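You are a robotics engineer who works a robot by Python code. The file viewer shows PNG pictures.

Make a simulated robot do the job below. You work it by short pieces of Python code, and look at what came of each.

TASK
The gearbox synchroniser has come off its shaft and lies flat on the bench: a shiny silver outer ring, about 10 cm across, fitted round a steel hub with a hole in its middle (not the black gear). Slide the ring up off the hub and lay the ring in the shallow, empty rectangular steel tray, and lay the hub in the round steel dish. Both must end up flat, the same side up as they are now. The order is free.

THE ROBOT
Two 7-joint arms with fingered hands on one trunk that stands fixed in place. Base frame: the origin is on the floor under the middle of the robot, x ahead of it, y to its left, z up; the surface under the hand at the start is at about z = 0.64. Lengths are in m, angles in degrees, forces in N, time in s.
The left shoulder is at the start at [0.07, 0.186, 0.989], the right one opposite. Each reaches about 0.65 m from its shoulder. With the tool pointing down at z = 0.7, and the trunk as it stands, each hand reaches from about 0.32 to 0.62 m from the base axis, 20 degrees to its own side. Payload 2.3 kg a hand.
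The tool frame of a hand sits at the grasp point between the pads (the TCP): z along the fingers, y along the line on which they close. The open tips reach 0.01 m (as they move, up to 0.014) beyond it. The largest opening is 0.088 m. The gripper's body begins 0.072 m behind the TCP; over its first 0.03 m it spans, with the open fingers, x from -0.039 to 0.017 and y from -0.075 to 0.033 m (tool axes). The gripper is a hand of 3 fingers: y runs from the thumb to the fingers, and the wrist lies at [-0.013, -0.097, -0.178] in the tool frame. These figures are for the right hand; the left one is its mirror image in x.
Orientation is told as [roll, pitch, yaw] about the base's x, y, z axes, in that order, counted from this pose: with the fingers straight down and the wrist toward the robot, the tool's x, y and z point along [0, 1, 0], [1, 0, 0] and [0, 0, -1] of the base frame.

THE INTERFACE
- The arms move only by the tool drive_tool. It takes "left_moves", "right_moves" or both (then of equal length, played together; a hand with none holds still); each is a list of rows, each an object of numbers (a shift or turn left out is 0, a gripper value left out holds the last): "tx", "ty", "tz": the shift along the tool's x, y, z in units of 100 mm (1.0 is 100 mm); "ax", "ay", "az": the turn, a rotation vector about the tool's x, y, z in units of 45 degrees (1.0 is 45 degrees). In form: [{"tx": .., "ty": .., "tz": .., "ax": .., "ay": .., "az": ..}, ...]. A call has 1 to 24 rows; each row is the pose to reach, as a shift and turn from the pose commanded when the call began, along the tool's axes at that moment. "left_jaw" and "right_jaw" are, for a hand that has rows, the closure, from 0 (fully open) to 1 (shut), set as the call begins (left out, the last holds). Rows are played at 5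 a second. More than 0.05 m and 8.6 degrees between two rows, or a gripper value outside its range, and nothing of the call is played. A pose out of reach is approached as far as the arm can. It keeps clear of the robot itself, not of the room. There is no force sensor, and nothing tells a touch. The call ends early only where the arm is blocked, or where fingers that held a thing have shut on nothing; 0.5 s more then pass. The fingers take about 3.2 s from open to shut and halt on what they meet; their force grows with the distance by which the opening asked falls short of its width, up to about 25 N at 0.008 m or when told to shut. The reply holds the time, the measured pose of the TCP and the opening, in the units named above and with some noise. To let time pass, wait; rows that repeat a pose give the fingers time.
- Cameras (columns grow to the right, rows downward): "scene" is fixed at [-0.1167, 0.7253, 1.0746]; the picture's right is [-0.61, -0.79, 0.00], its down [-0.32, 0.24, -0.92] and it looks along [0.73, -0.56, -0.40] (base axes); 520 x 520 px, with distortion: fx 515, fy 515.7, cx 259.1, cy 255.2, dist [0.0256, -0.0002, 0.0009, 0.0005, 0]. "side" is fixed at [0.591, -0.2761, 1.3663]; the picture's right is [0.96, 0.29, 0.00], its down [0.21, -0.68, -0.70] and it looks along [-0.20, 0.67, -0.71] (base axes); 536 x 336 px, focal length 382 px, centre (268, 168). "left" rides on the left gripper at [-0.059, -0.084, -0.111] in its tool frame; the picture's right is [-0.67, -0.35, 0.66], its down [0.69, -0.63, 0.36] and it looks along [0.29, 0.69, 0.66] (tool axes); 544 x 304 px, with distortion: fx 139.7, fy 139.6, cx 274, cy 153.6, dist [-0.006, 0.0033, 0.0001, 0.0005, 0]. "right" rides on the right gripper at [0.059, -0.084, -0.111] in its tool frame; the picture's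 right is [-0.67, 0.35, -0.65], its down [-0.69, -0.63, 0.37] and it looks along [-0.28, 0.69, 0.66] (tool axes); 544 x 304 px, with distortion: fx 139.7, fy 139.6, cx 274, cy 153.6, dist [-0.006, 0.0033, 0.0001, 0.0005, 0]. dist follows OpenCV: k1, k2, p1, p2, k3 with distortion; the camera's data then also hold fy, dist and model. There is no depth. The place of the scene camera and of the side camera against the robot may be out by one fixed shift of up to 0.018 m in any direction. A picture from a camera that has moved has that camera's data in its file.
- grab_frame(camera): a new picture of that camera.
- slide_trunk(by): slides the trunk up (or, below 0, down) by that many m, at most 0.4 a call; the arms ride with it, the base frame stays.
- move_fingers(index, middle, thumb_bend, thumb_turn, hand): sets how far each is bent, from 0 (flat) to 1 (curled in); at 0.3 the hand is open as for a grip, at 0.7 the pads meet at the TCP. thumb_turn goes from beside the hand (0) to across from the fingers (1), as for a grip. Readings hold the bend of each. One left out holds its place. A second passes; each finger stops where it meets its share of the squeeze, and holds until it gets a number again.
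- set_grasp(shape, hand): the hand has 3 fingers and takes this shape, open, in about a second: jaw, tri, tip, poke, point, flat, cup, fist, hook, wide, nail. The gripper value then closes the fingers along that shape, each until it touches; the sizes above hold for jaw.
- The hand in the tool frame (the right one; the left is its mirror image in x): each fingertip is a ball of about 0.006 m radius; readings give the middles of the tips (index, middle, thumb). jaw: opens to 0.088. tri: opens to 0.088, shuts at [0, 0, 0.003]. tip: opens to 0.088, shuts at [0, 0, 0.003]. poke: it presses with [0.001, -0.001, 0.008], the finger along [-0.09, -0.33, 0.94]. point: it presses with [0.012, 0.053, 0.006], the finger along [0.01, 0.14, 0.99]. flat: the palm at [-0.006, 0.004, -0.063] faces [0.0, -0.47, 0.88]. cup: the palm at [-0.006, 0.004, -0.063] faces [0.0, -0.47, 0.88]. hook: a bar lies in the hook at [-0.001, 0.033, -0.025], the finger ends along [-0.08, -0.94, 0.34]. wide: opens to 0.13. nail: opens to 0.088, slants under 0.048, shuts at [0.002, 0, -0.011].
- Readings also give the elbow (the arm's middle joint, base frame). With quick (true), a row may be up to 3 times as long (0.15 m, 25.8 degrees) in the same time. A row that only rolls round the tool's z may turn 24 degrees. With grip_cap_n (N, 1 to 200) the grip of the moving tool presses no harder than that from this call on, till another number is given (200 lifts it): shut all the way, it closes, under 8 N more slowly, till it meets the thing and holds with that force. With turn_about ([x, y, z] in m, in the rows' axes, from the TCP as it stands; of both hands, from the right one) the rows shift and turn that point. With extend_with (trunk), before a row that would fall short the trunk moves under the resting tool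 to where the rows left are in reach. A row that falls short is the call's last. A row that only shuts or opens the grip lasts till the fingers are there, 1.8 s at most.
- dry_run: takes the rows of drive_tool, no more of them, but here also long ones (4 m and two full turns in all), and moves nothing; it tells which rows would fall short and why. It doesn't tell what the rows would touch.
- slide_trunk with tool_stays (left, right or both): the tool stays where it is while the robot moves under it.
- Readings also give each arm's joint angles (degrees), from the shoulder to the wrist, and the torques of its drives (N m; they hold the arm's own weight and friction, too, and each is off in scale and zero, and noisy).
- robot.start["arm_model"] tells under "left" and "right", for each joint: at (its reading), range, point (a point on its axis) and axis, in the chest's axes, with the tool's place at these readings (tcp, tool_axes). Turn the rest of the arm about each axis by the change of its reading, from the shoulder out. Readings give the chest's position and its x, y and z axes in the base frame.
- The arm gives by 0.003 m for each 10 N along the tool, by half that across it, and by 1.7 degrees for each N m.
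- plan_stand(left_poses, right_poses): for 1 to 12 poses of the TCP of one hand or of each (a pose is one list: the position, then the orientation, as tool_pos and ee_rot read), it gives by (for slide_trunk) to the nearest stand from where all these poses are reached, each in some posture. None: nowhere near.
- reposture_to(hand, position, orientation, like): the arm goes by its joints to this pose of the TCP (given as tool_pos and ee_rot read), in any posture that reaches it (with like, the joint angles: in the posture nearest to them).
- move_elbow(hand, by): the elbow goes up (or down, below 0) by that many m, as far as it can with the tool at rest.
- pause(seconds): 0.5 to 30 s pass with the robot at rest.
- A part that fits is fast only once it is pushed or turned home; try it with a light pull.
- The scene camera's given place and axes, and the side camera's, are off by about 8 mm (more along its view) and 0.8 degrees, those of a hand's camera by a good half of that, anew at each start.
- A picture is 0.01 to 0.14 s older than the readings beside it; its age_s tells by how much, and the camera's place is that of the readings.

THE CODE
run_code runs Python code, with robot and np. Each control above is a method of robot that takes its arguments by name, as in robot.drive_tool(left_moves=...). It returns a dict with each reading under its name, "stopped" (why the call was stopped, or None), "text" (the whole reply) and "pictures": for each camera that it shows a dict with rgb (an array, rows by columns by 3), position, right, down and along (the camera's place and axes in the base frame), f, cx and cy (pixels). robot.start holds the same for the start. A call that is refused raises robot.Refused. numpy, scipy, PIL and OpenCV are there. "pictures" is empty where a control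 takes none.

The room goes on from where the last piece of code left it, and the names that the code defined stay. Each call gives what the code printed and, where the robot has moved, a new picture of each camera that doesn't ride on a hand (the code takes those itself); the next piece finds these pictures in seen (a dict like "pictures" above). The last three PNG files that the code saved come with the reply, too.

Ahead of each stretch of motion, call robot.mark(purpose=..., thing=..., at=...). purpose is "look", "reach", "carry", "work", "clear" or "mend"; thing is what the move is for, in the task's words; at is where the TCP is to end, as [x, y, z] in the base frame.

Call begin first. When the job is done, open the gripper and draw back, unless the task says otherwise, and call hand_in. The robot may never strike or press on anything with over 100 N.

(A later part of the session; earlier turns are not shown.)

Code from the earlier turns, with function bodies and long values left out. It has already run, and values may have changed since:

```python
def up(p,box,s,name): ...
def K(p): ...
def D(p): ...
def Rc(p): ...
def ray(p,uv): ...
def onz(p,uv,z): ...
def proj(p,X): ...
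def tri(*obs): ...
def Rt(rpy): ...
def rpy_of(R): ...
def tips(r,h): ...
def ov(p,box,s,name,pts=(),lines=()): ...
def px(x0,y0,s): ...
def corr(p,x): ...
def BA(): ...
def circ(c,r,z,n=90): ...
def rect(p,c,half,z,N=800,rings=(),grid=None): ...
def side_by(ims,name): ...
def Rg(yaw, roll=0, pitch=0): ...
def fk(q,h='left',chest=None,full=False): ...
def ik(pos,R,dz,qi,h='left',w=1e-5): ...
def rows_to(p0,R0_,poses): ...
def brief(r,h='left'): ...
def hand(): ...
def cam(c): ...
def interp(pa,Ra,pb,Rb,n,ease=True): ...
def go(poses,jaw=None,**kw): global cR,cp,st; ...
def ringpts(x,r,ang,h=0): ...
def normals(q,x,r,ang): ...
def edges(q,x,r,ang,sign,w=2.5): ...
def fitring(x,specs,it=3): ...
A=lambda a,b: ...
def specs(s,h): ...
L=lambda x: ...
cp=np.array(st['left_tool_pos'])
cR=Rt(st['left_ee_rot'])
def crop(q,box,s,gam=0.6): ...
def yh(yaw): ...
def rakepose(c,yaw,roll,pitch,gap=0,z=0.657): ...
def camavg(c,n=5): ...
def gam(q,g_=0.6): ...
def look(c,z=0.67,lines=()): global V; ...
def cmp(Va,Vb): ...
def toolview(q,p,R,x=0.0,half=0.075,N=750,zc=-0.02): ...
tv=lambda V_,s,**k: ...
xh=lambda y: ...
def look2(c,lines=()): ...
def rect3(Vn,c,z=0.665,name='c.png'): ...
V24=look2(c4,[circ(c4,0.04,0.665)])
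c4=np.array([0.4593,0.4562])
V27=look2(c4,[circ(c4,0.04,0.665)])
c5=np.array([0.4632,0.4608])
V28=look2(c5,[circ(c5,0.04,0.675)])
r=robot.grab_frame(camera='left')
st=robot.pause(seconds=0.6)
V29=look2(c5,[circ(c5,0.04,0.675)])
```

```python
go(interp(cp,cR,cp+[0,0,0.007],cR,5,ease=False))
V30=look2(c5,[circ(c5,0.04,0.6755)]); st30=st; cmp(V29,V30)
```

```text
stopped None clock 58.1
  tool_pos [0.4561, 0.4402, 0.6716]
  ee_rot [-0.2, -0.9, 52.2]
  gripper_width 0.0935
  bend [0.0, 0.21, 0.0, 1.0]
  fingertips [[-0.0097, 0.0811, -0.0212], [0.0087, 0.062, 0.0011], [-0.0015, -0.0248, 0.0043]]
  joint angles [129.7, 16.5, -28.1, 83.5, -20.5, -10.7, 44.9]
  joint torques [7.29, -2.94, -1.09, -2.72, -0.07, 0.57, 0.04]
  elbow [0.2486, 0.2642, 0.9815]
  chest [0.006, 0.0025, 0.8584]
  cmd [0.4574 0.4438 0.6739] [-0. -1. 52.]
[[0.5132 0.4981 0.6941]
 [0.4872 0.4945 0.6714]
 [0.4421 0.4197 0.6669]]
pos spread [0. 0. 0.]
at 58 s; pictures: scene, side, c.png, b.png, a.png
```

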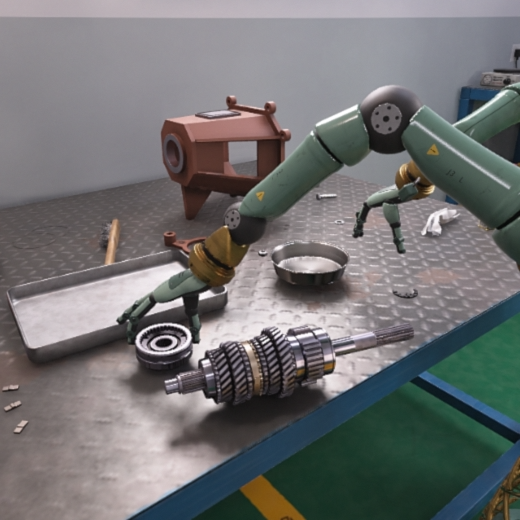

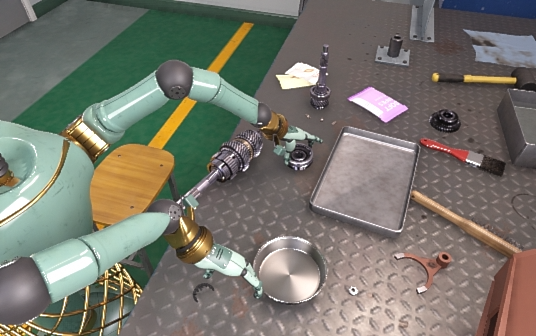

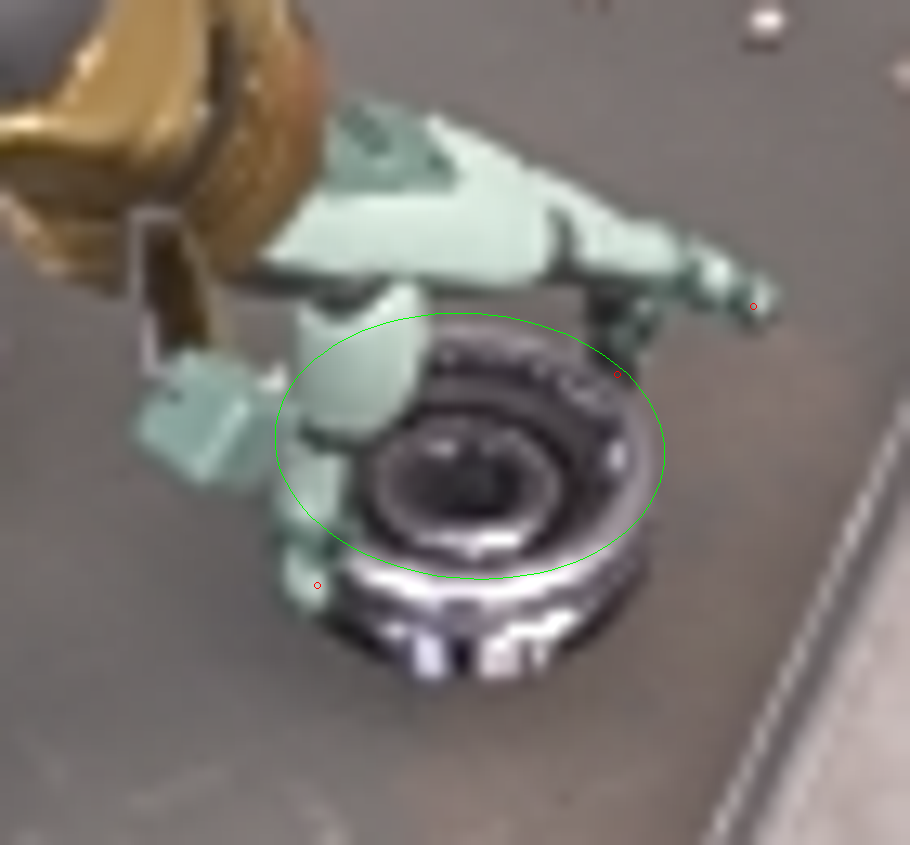

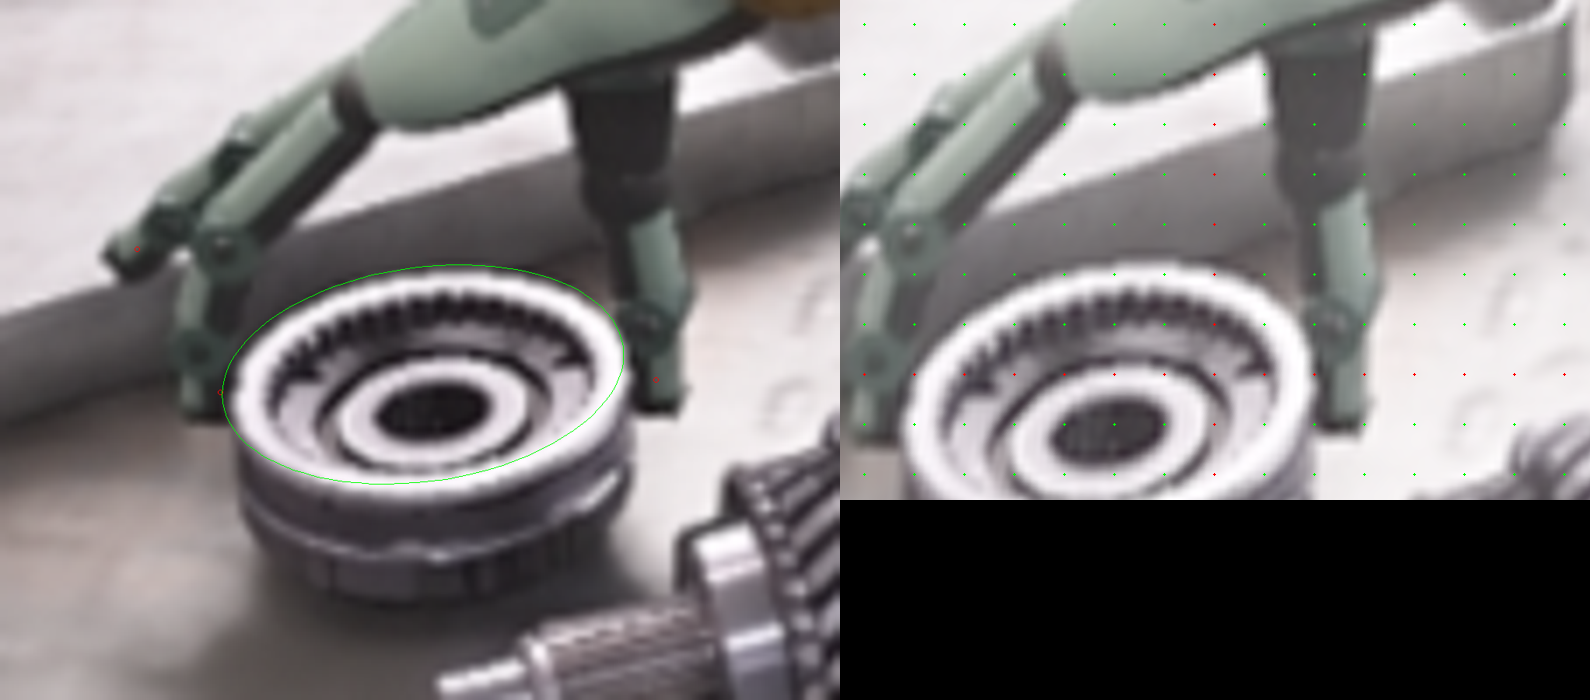

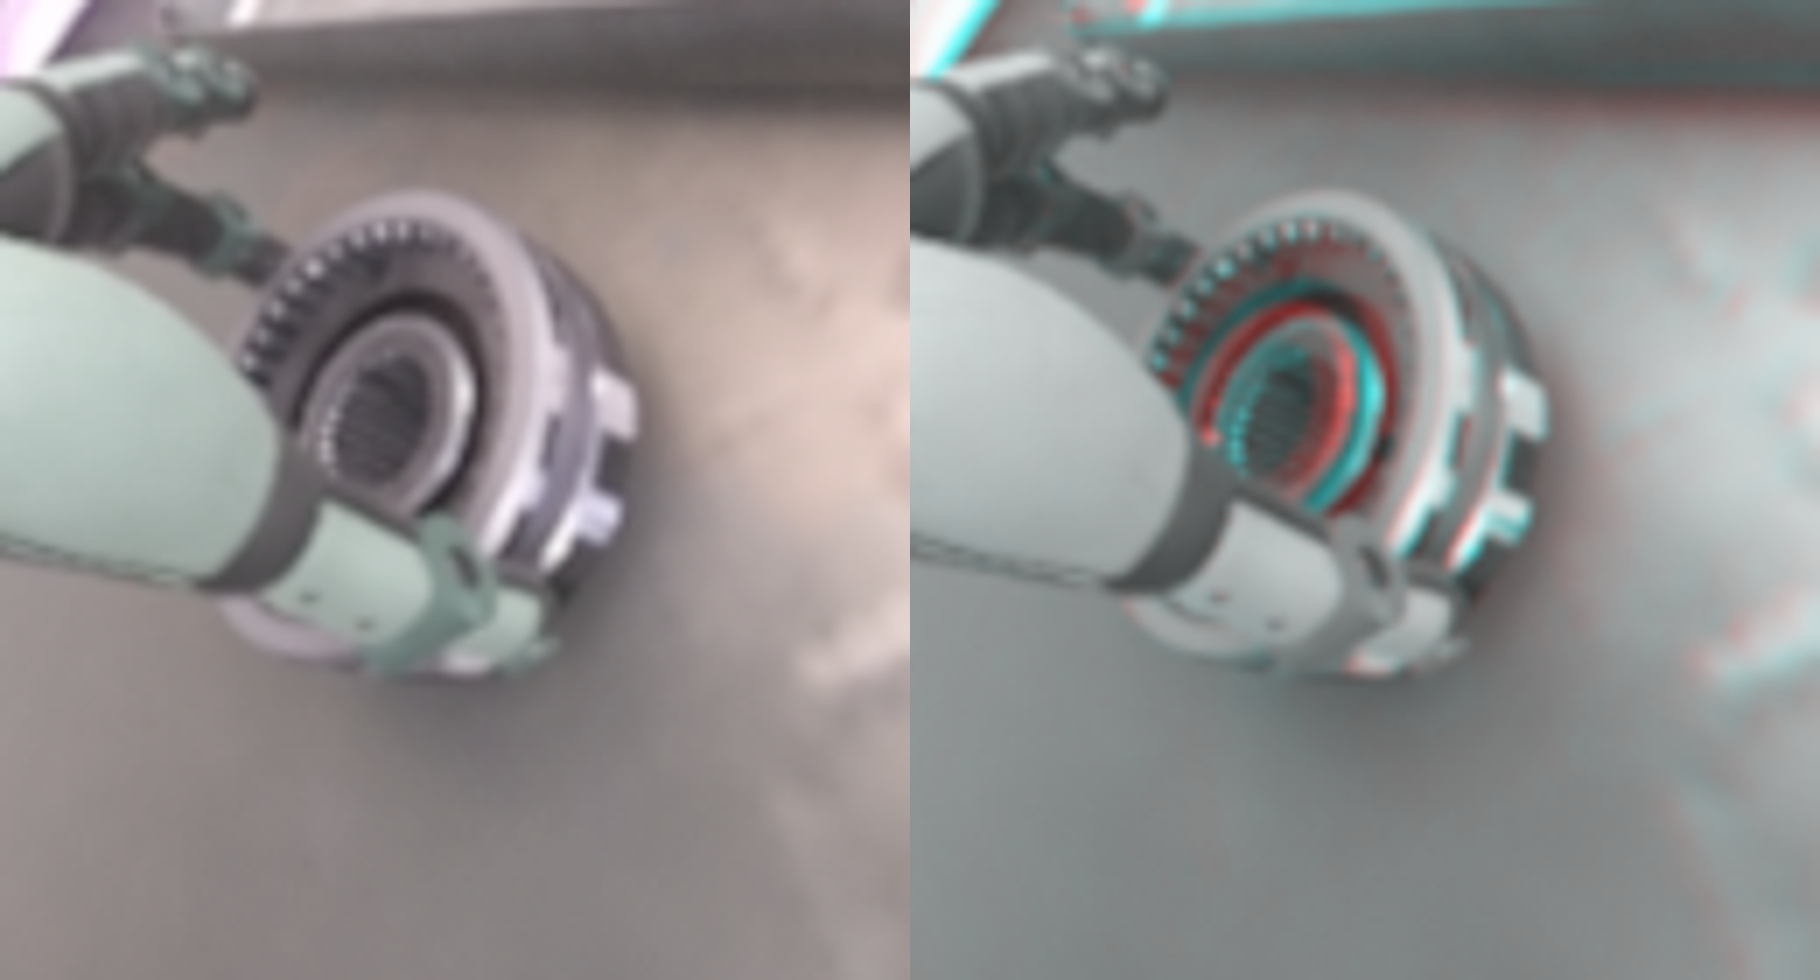

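```python
go(interp(cp,cR,cp+[0,0,0.009],cR,6,ease=False))
V31=look2(c5,[circ(c5,0.04,0.683)]); st31=st; cmp(V30,V31)
```

```text
stopped None clock 59.6
  tool_pos [0.4569, 0.4419, 0.6819]
  ee_rot [-0.2, -1.1, 52.1]
  gripper_width 0.0795
  bend [0.0, 0.31, 0.74, 1.0]
  fingertips [[-0.0097, 0.0811, -0.0212], [0.0073, 0.0482, 0.0051], [-0.0001, -0.0104, 0.0046]]
  joint angles [131.4, 16.4, -28.1, 83.4, -20.7, -12.1, 44.2]
  joint torques [5.94, -2.45, -0.65, -2.06, -0.02, 0.27, 0.05]
  elbow [0.2476, 0.2622, 0.9866]
  chest [0.0049, 0.003, 0.8581]
  cmd [0.4574 0.4438 0.6829] [-0. -1. 52.]
[[0.5141 0.4996 0.7047]
 [0.4808 0.4845 0.6777]
 [0.4507 0.4337 0.6771]]
pos spread [0. 0. 0.]
at 60 s; pictures: scene, side, c.png, b.png, a.png
```

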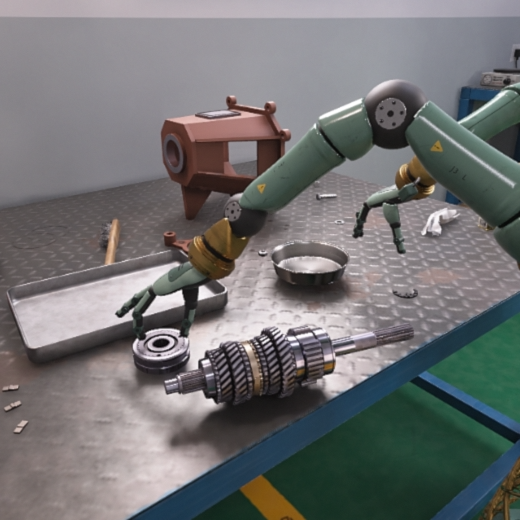

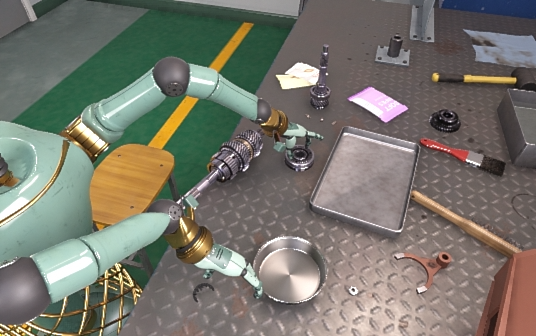

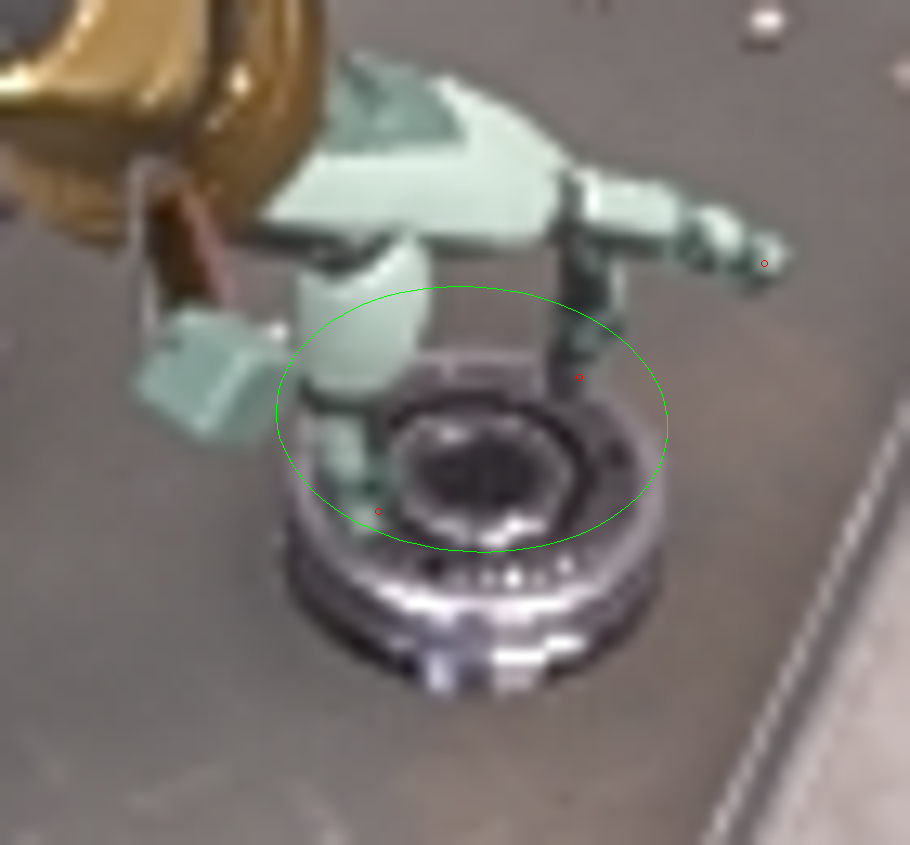

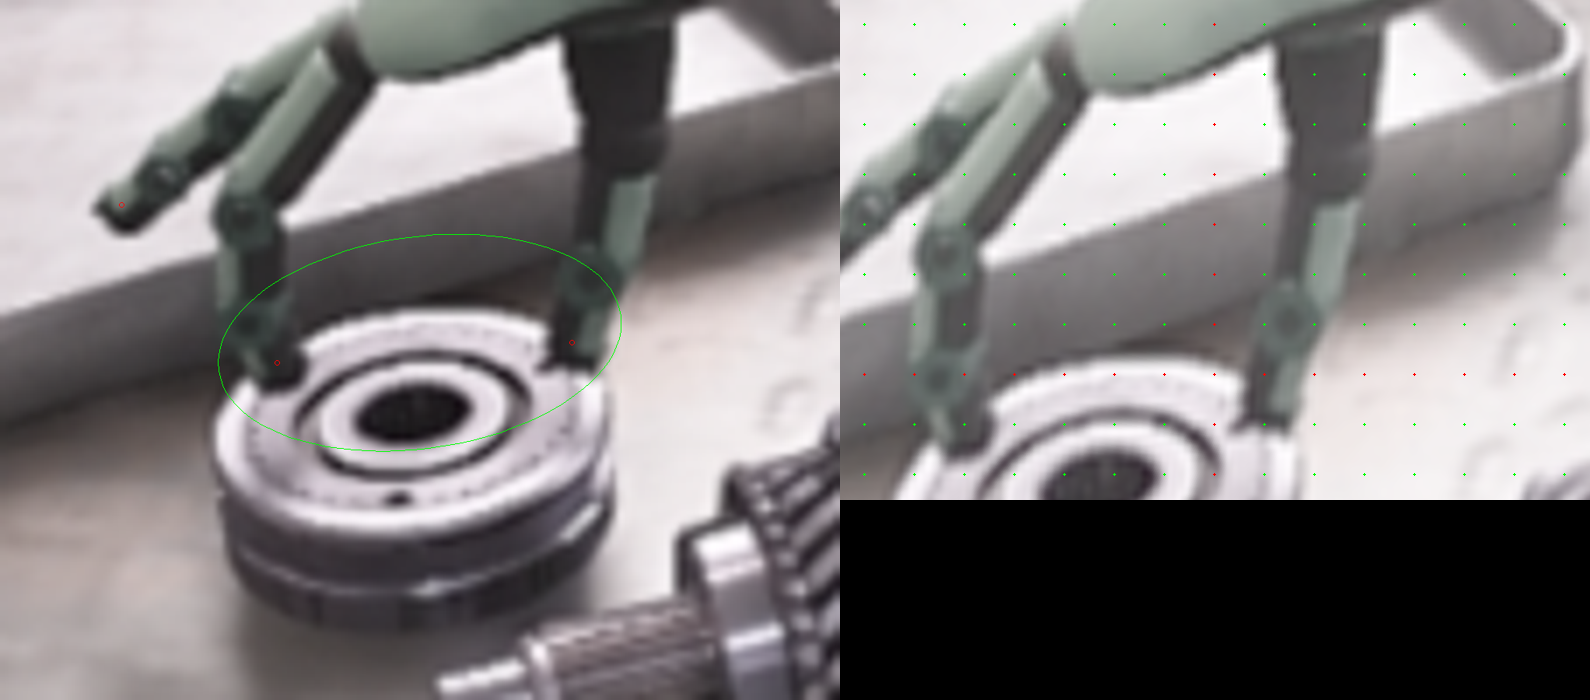

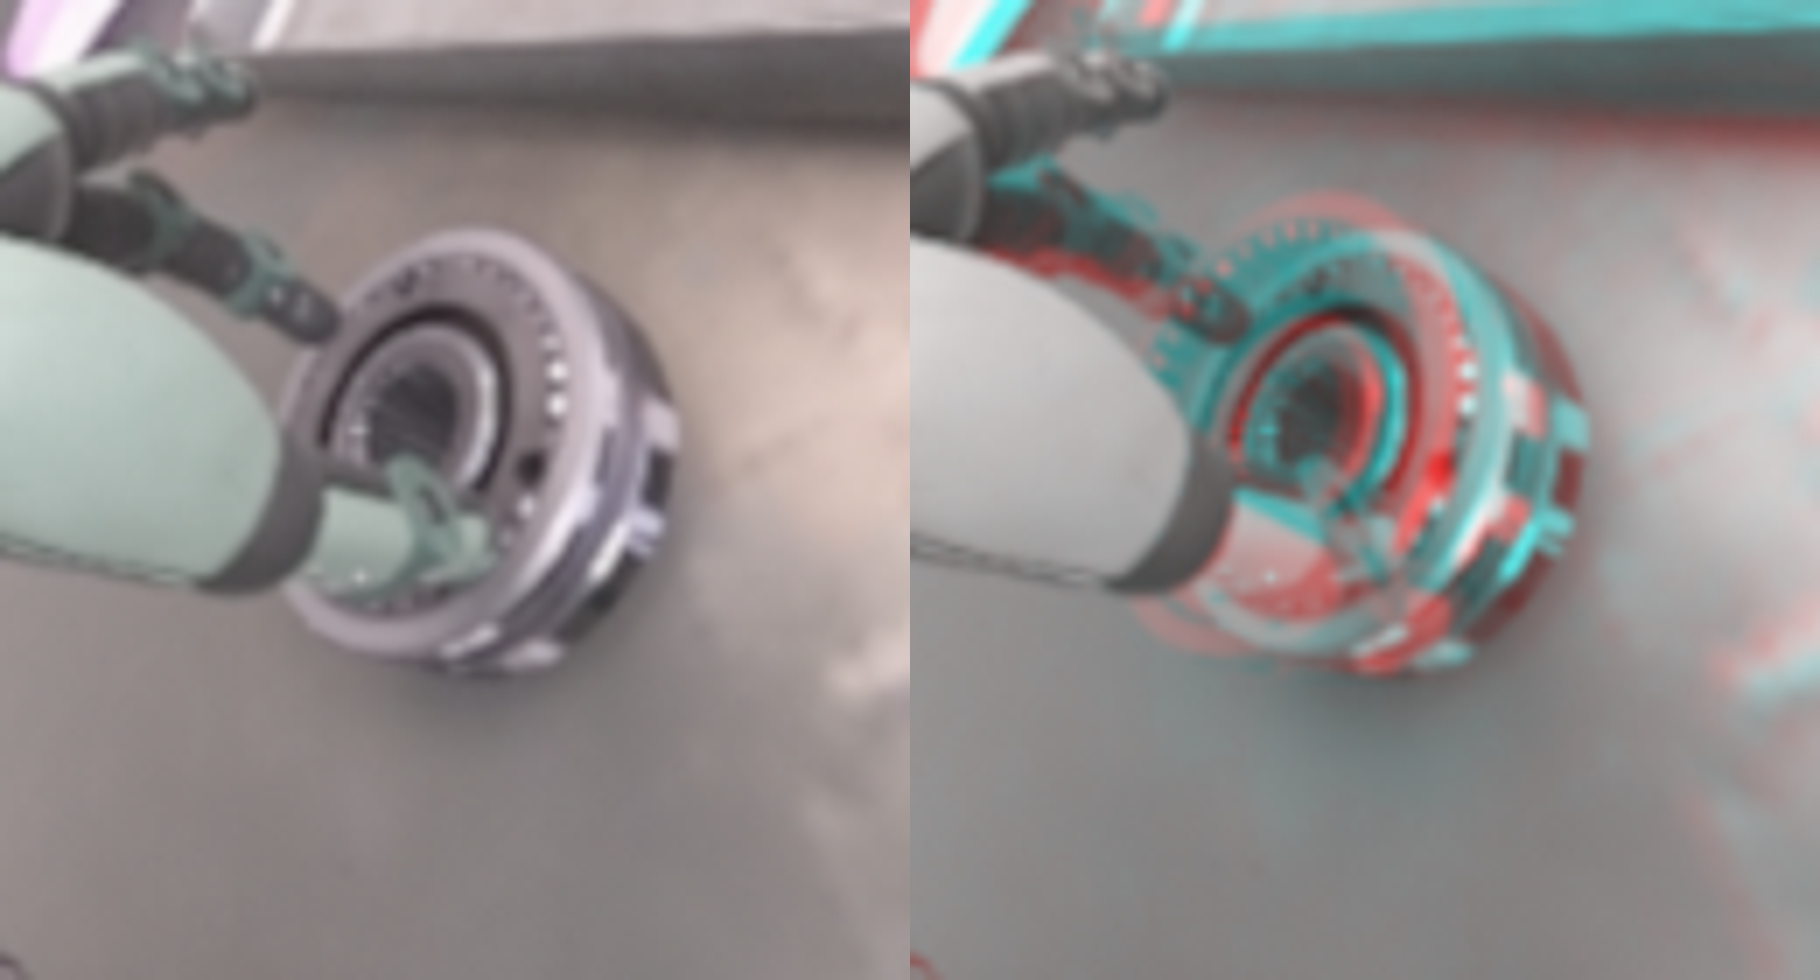

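```python
c6=np.array([0.4657,0.4642])
p=np.r_[c6,0.690]; R6=Rg(52,0,1)
robot.mark(purpose='mend',thing='silver outer ring',at=[float(v) for v in p])
go(interp(cp,cR,p,R6,4))
st=robot.set_grasp(shape='nail',hand='left'); brief(st)
V32=look2(c6); st32=st; ia=tv(V32['scene'],st)
go([(cp,cR)]*2,jaw=0.17)
V33=look2(c6); st33=st; rect3(V33,c6)
side_by([ia,tv(V33['scene'],st)],'b.png')
```

```text
stopped None clock 60.8
  tool_pos [0.4647, 0.4621, 0.6893]
  ee_rot [-0.2, -1.0, 52.3]
  gripper_width 0.0795
  bend [0.0, 0.31, 0.73, 1.0]
  fingertips [[-0.0097, 0.0811, -0.0212], [0.0073, 0.0482, 0.0051], [-0.0001, -0.0104, 0.0046]]
  joint angles [130.4, 21.8, -25.8, 74.7, -21.6, -17.6, 40.4]
  joint torques [5.48, -2.04, -0.36, -2.52, -0.05, 0.38, 0.04]
  elbow [0.2456, 0.2811, 0.9779]
  chest [0.0049, 0.0032, 0.8581]
  cmd [0.4657 0.4642 0.69  ] [-0. -1. 52.]
[[0.5217 0.5201 0.7119]
 [0.4885 0.5048 0.685 ]
 [0.4585 0.4539 0.6845]]
stopped None clock 61.7
  tool_pos [0.4647, 0.4621, 0.6891]
  ee_rot [-0.1, -1.0, 52.3]
  gripper_width 0.0836
  bend [0.26, 0.9, 0.34, 0.98]
  fingertips [[0.0, 0.054, 0.0004], [0.0083, -0.0019, -0.0362], [-0.0001, -0.0475, 0.0022]]
  joint angles [130.3, 21.7, -25.9, 74.8, -21.6, -17.4, 40.4]
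  joint torques [5.82, -2.2, -0.36, -2.38, -0.06, 0.3, 0.03]
  elbow [0.2427, 0.2812, 0.9803]
  chest [0.0049, 0.0032, 0.8581]
pos spread [0. 0. 0.]
stopped None clock 62.6
  tool_pos [0.4647, 0.4621, 0.6891]
  ee_rot [-0.1, -1.0, 52.3]
  gripper_width 0.0735
  bend [0.41, 0.94, 0.39, 1.0]
  fingertips [[-0.0011, 0.0347, 0.0051], [0.0084, -0.0034, -0.0406], [-0.0002, -0.0347, 0.0038]]
  joint angles [130.3, 21.7, -25.9, 74.8, -21.6, -17.4, 40.4]
  joint torques [5.85, -2.34, -0.46, -2.34, -0.05, 0.31, 0.06]
  elbow [0.2427, 0.2812, 0.9803]
  chest [0.0049, 0.0032, 0.8581]
  cmd [0.4657 0.4642 0.69  ] [-0. -1. 52.]
[[0.4868 0.4889 0.6846]
 [0.4555 0.464  0.7296]
 [0.4437 0.4346 0.6847]]
pos spread [0. 0. 0.]
at 63 s; pictures: scene, side, a.png, c.png, b.png
```

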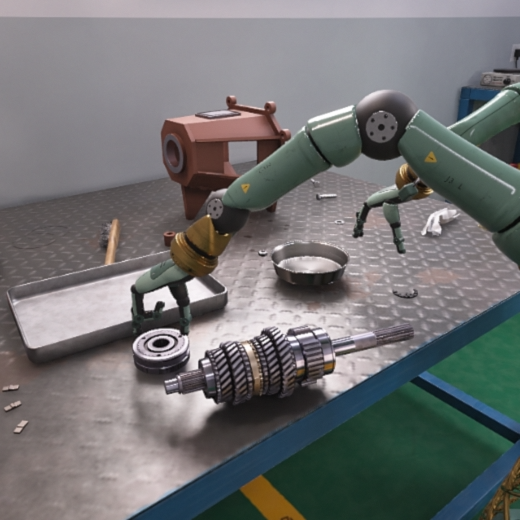

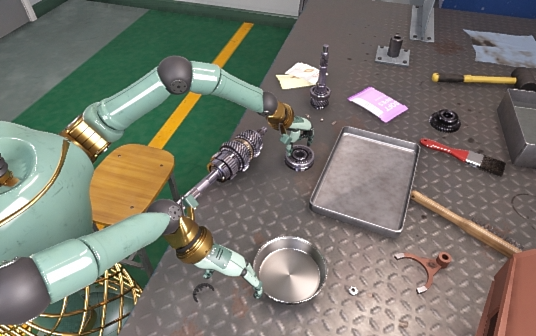

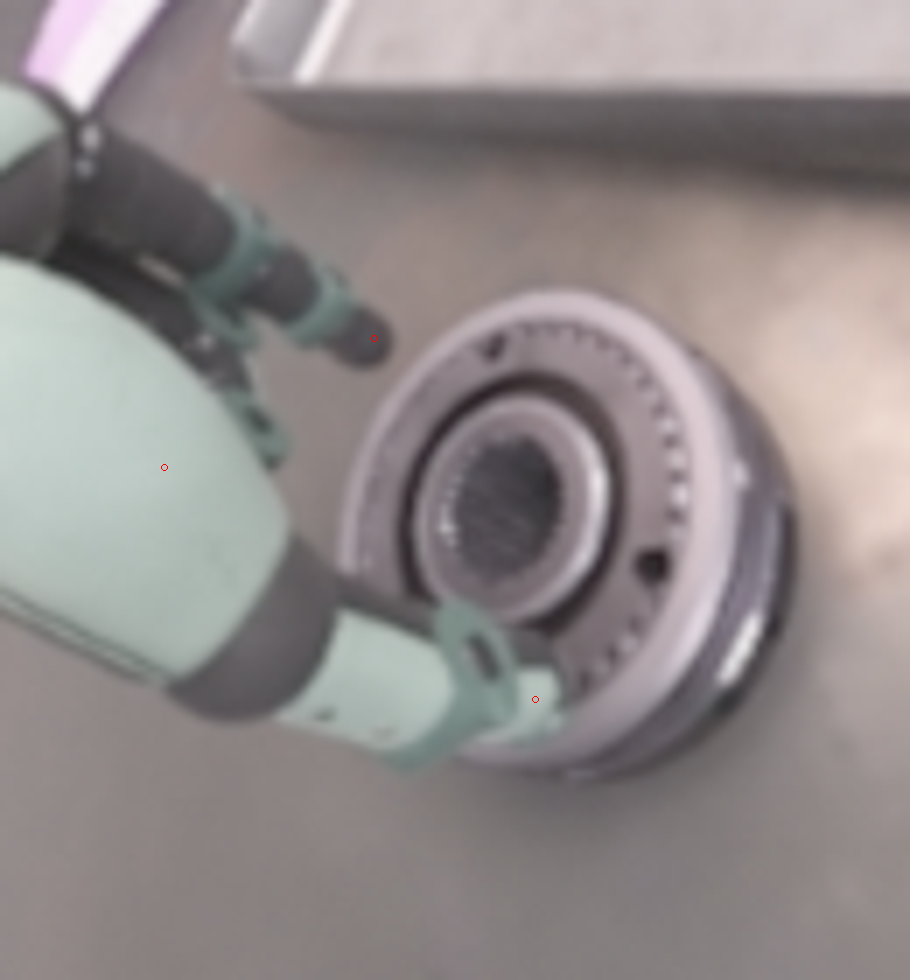

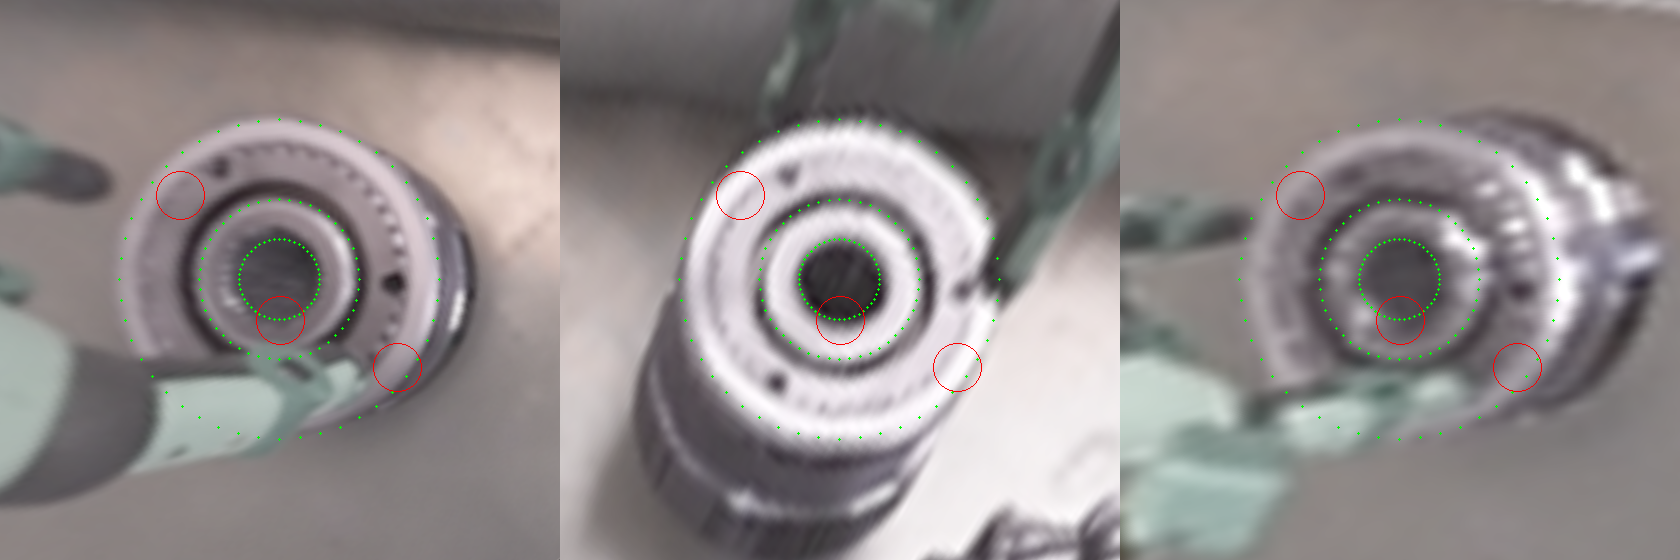

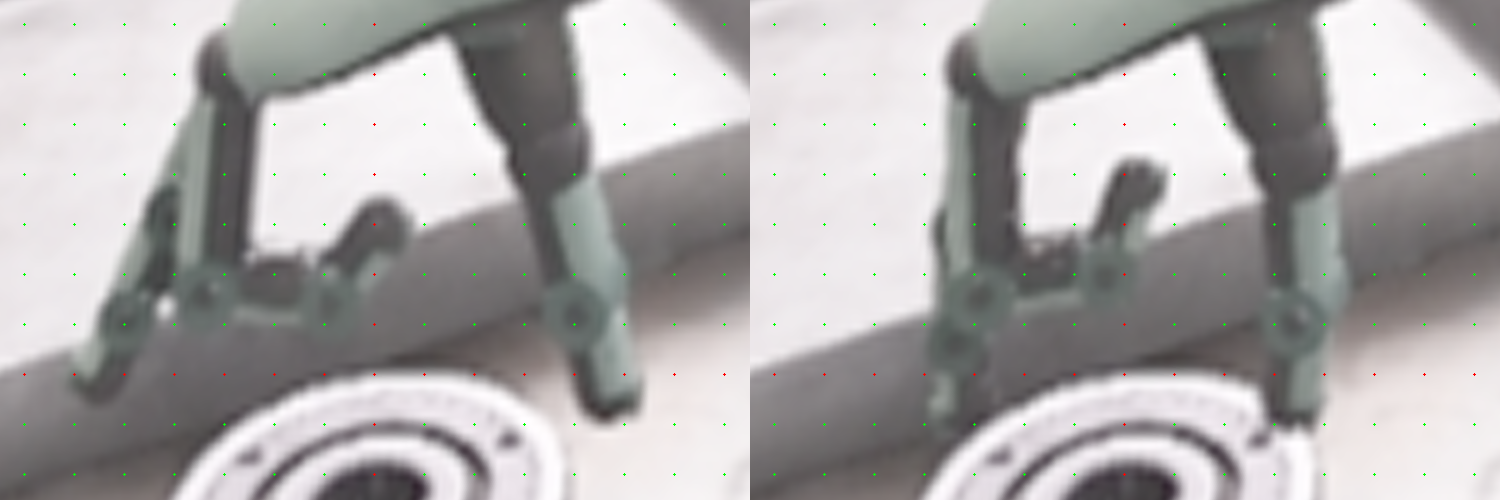

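```python
c6=np.array([0.4655,0.4640])
st=robot.move_fingers(index=0.0,middle=0.30,thumb_bend=0.3,thumb_turn=1.0,hand='left'); brief(st)
off=np.array([0.001,0.0022,0.0007])   # commanded minus read
R7=Rg(52,0,0.5); g7=np.r_[c6,0.6585]-0.002*yh(52)-0.0055*xh(52)+off
robot.mark(purpose='mend',thing='silver outer ring',at=[float(v) for v in g7])
go(interp(cp,cR,g7+[0,0,0.022],R7,7))
V34=look2(c6); st34=st; rect3(V34,c6)
```

```text
stopped None clock 63.9
  tool_pos [0.4647, 0.4621, 0.6891]
  ee_rot [-0.1, -1.0, 52.3]
  gripper_width 0.1018
  bend [0.14, 0.7, 0.34, 0.97]
  fingertips [[-0.0083, 0.0664, -0.0063], [0.008, 0.0172, -0.0102], [-0.0006, -0.0498, 0.0009]]
  joint angles [130.3, 21.7, -25.9, 74.8, -21.6, -17.4, 40.4]
  joint torques [5.81, -2.33, -0.45, -2.32, -0.04, 0.32, 0.05]
  elbow [0.2427, 0.2812, 0.9803]
  chest [0.0049, 0.0032, 0.8581]
stopped None clock 65.6
  tool_pos [0.468, 0.4581, 0.6809]
  ee_rot [-0.1, -0.5, 52.2]
  gripper_width 0.1178
  bend [0.0, 0.3, 0.34, 0.99]
  fingertips [[-0.0105, 0.08, -0.0202], [0.0088, 0.0499, 0.0031], [-0.0006, -0.0498, 0.0009]]
  joint angles [128.2, 21.7, -24.9, 73.2, -21.1, -17.8, 40.8]
  joint torques [5.6, -2.48, -0.32, -2.5, -0.03, 0.36, 0.07]
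  elbow [0.2475, 0.2782, 0.9712]
  chest [0.005, 0.0032, 0.8581]
  cmd [0.4696 0.4612 0.6812] [ 0.  -0.5 52. ]
[[0.5252 0.5148 0.7018]
 [0.4917 0.5029 0.6782]
 [0.438  0.4184 0.6796]]
pos spread [0. 0. 0.]
at 66 s; pictures: scene, side, a.png, b.png, c.png
```

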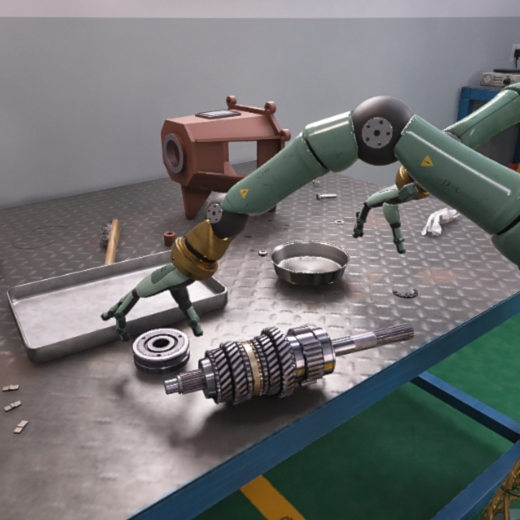

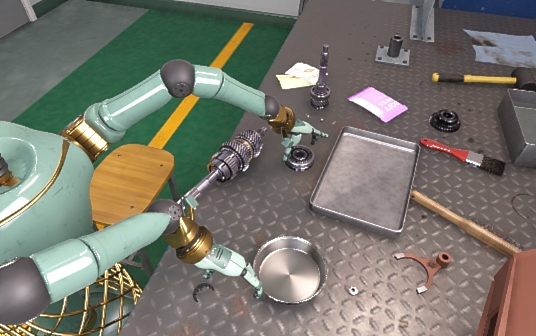

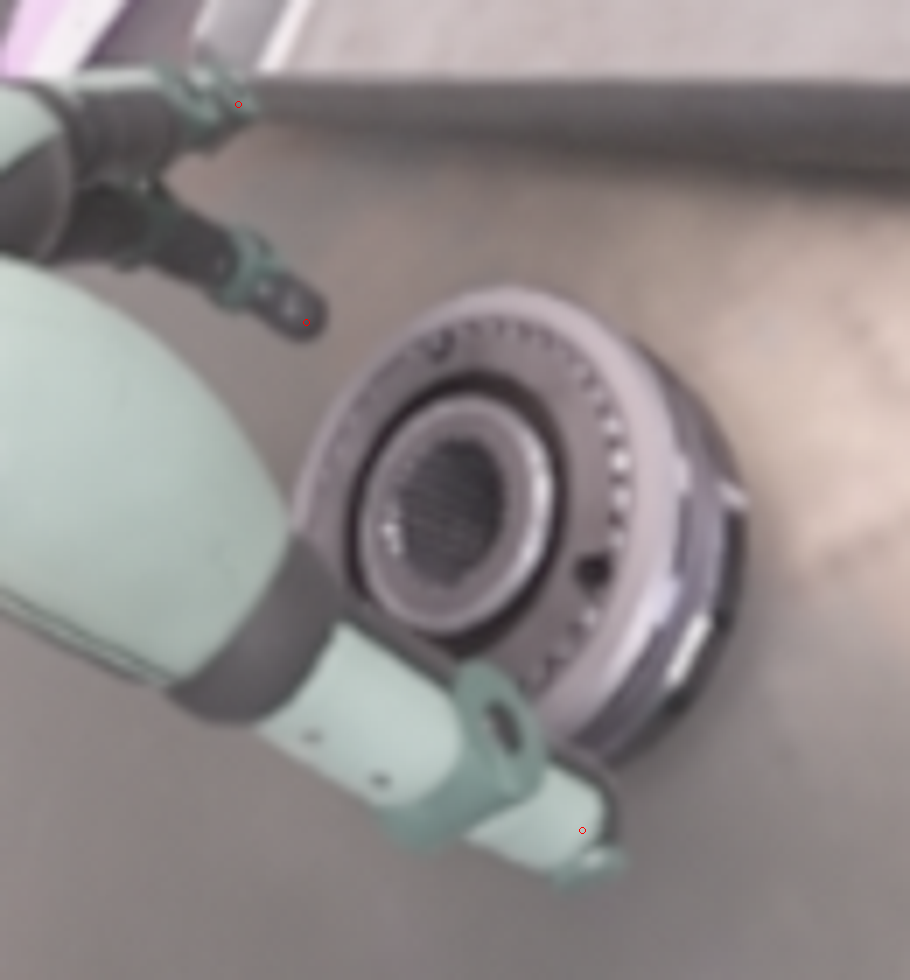

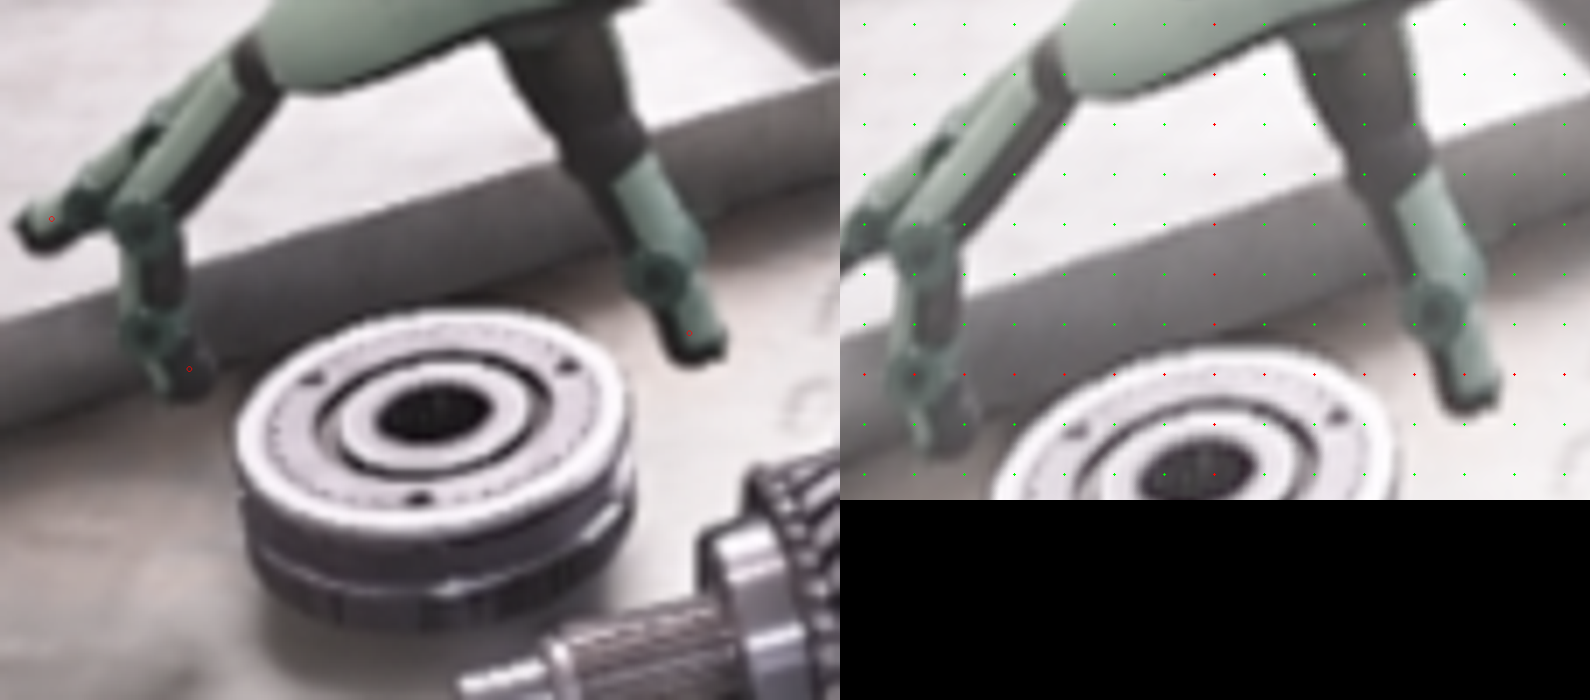

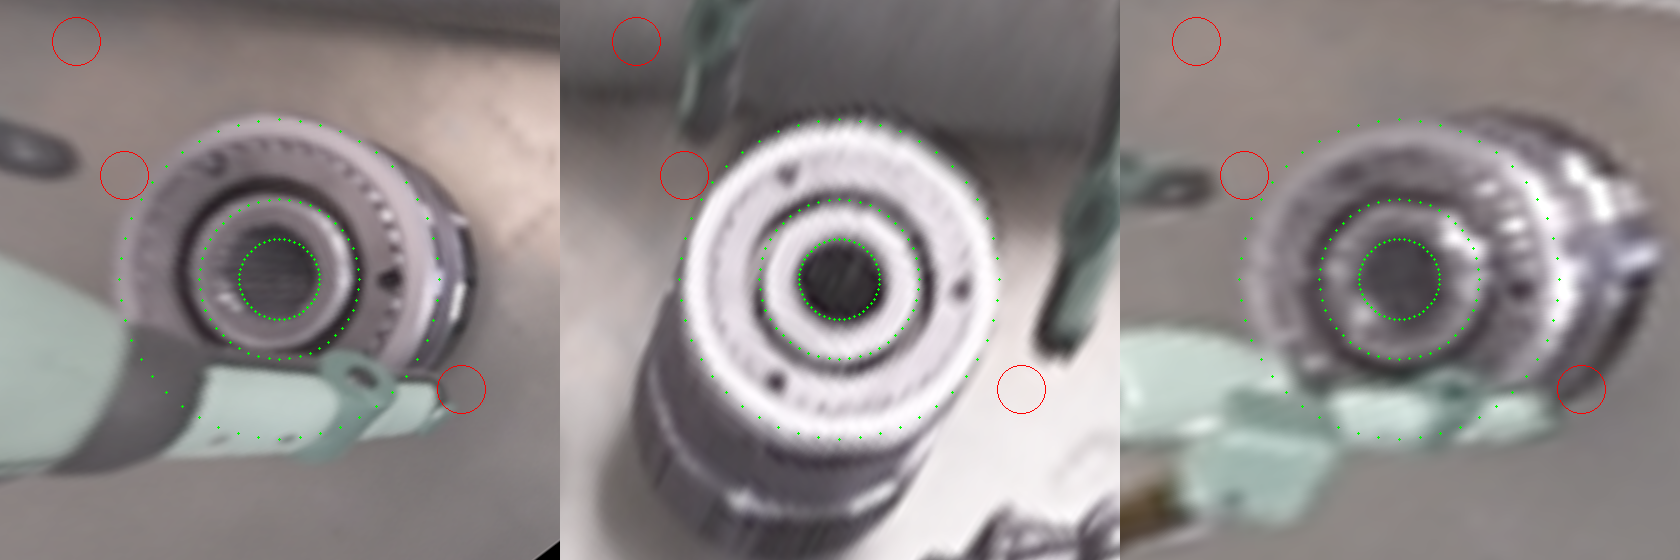

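```python
pa=cp+[0,0,-0.0232]; pb=pa-0.005*yh(52)
go(interp(cp,cR,pa,cR,5)+[((pa+pb)/2,cR),(pb,cR)])
st=robot.move_fingers(thumb_bend=0.95,thumb_turn=1.0,hand='left'); print(st['clock'],st['left_bend'],st['left_fingertips'],st['left_joint torques'])
st=robot.pause(seconds=1.5); print(st['clock'],st['left_bend'],st['left_fingertips'],st['left_joint torques']); print(tips(st,'left'))
V35=look2(c6); st35=st; rect3(V35,c6)
```

```text
stopped None clock 67.5
  tool_pos [0.4641, 0.4559, 0.658]
  ee_rot [-0.1, -0.6, 52.2]
  gripper_width 0.1197
  bend [0.0, 0.29, 0.34, 1.0]
  fingertips [[-0.0097, 0.082, -0.0222], [0.0092, 0.0506, 0.0036], [-0.0003, -0.0511, 0.0007]]
  joint angles [124.7, 20.7, -25.6, 75.4, -20.2, -12.9, 42.7]
  joint torques [5.89, -1.83, -0.52, -1.85, -0.03, 0.11, 0.05]
  elbow [0.255, 0.2752, 0.9603]
  chest [0.0051, 0.0032, 0.8581]
  cmd [0.4665 0.4573 0.658 ] [ 0.  -0.5 52. ]
[[0.5218 0.5146 0.6811]
 [0.4879 0.5015 0.6549]
 [0.433  0.4153 0.6568]]
68.7 [0.0, 0.2, 0.33, 1.0] [[-0.0097, 0.082, -0.0222], [0.0115, 0.0637, -0.0003], [-0.0069, -0.0165, 0.0043]] [5.97, -1.73, 0.07, -2.4, -0.04, 0.84, 0.07]
70.2 [0.0, 0.2, 0.37, 0.99] [[-0.0097, 0.082, -0.0222], [0.0111, 0.0639, -0.0008], [-0.0074, -0.0185, 0.0034]] [5.45, -2.24, 0.08, -2.53, 0.02, 0.83, 0.09]
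[[0.523  0.5142 0.6801]
 [0.4956 0.5125 0.6586]
 [0.4596 0.4361 0.6547]]
pos spread [0. 0. 0.]
at 70 s; pictures: scene, side, a.png, b.png, c.png
```

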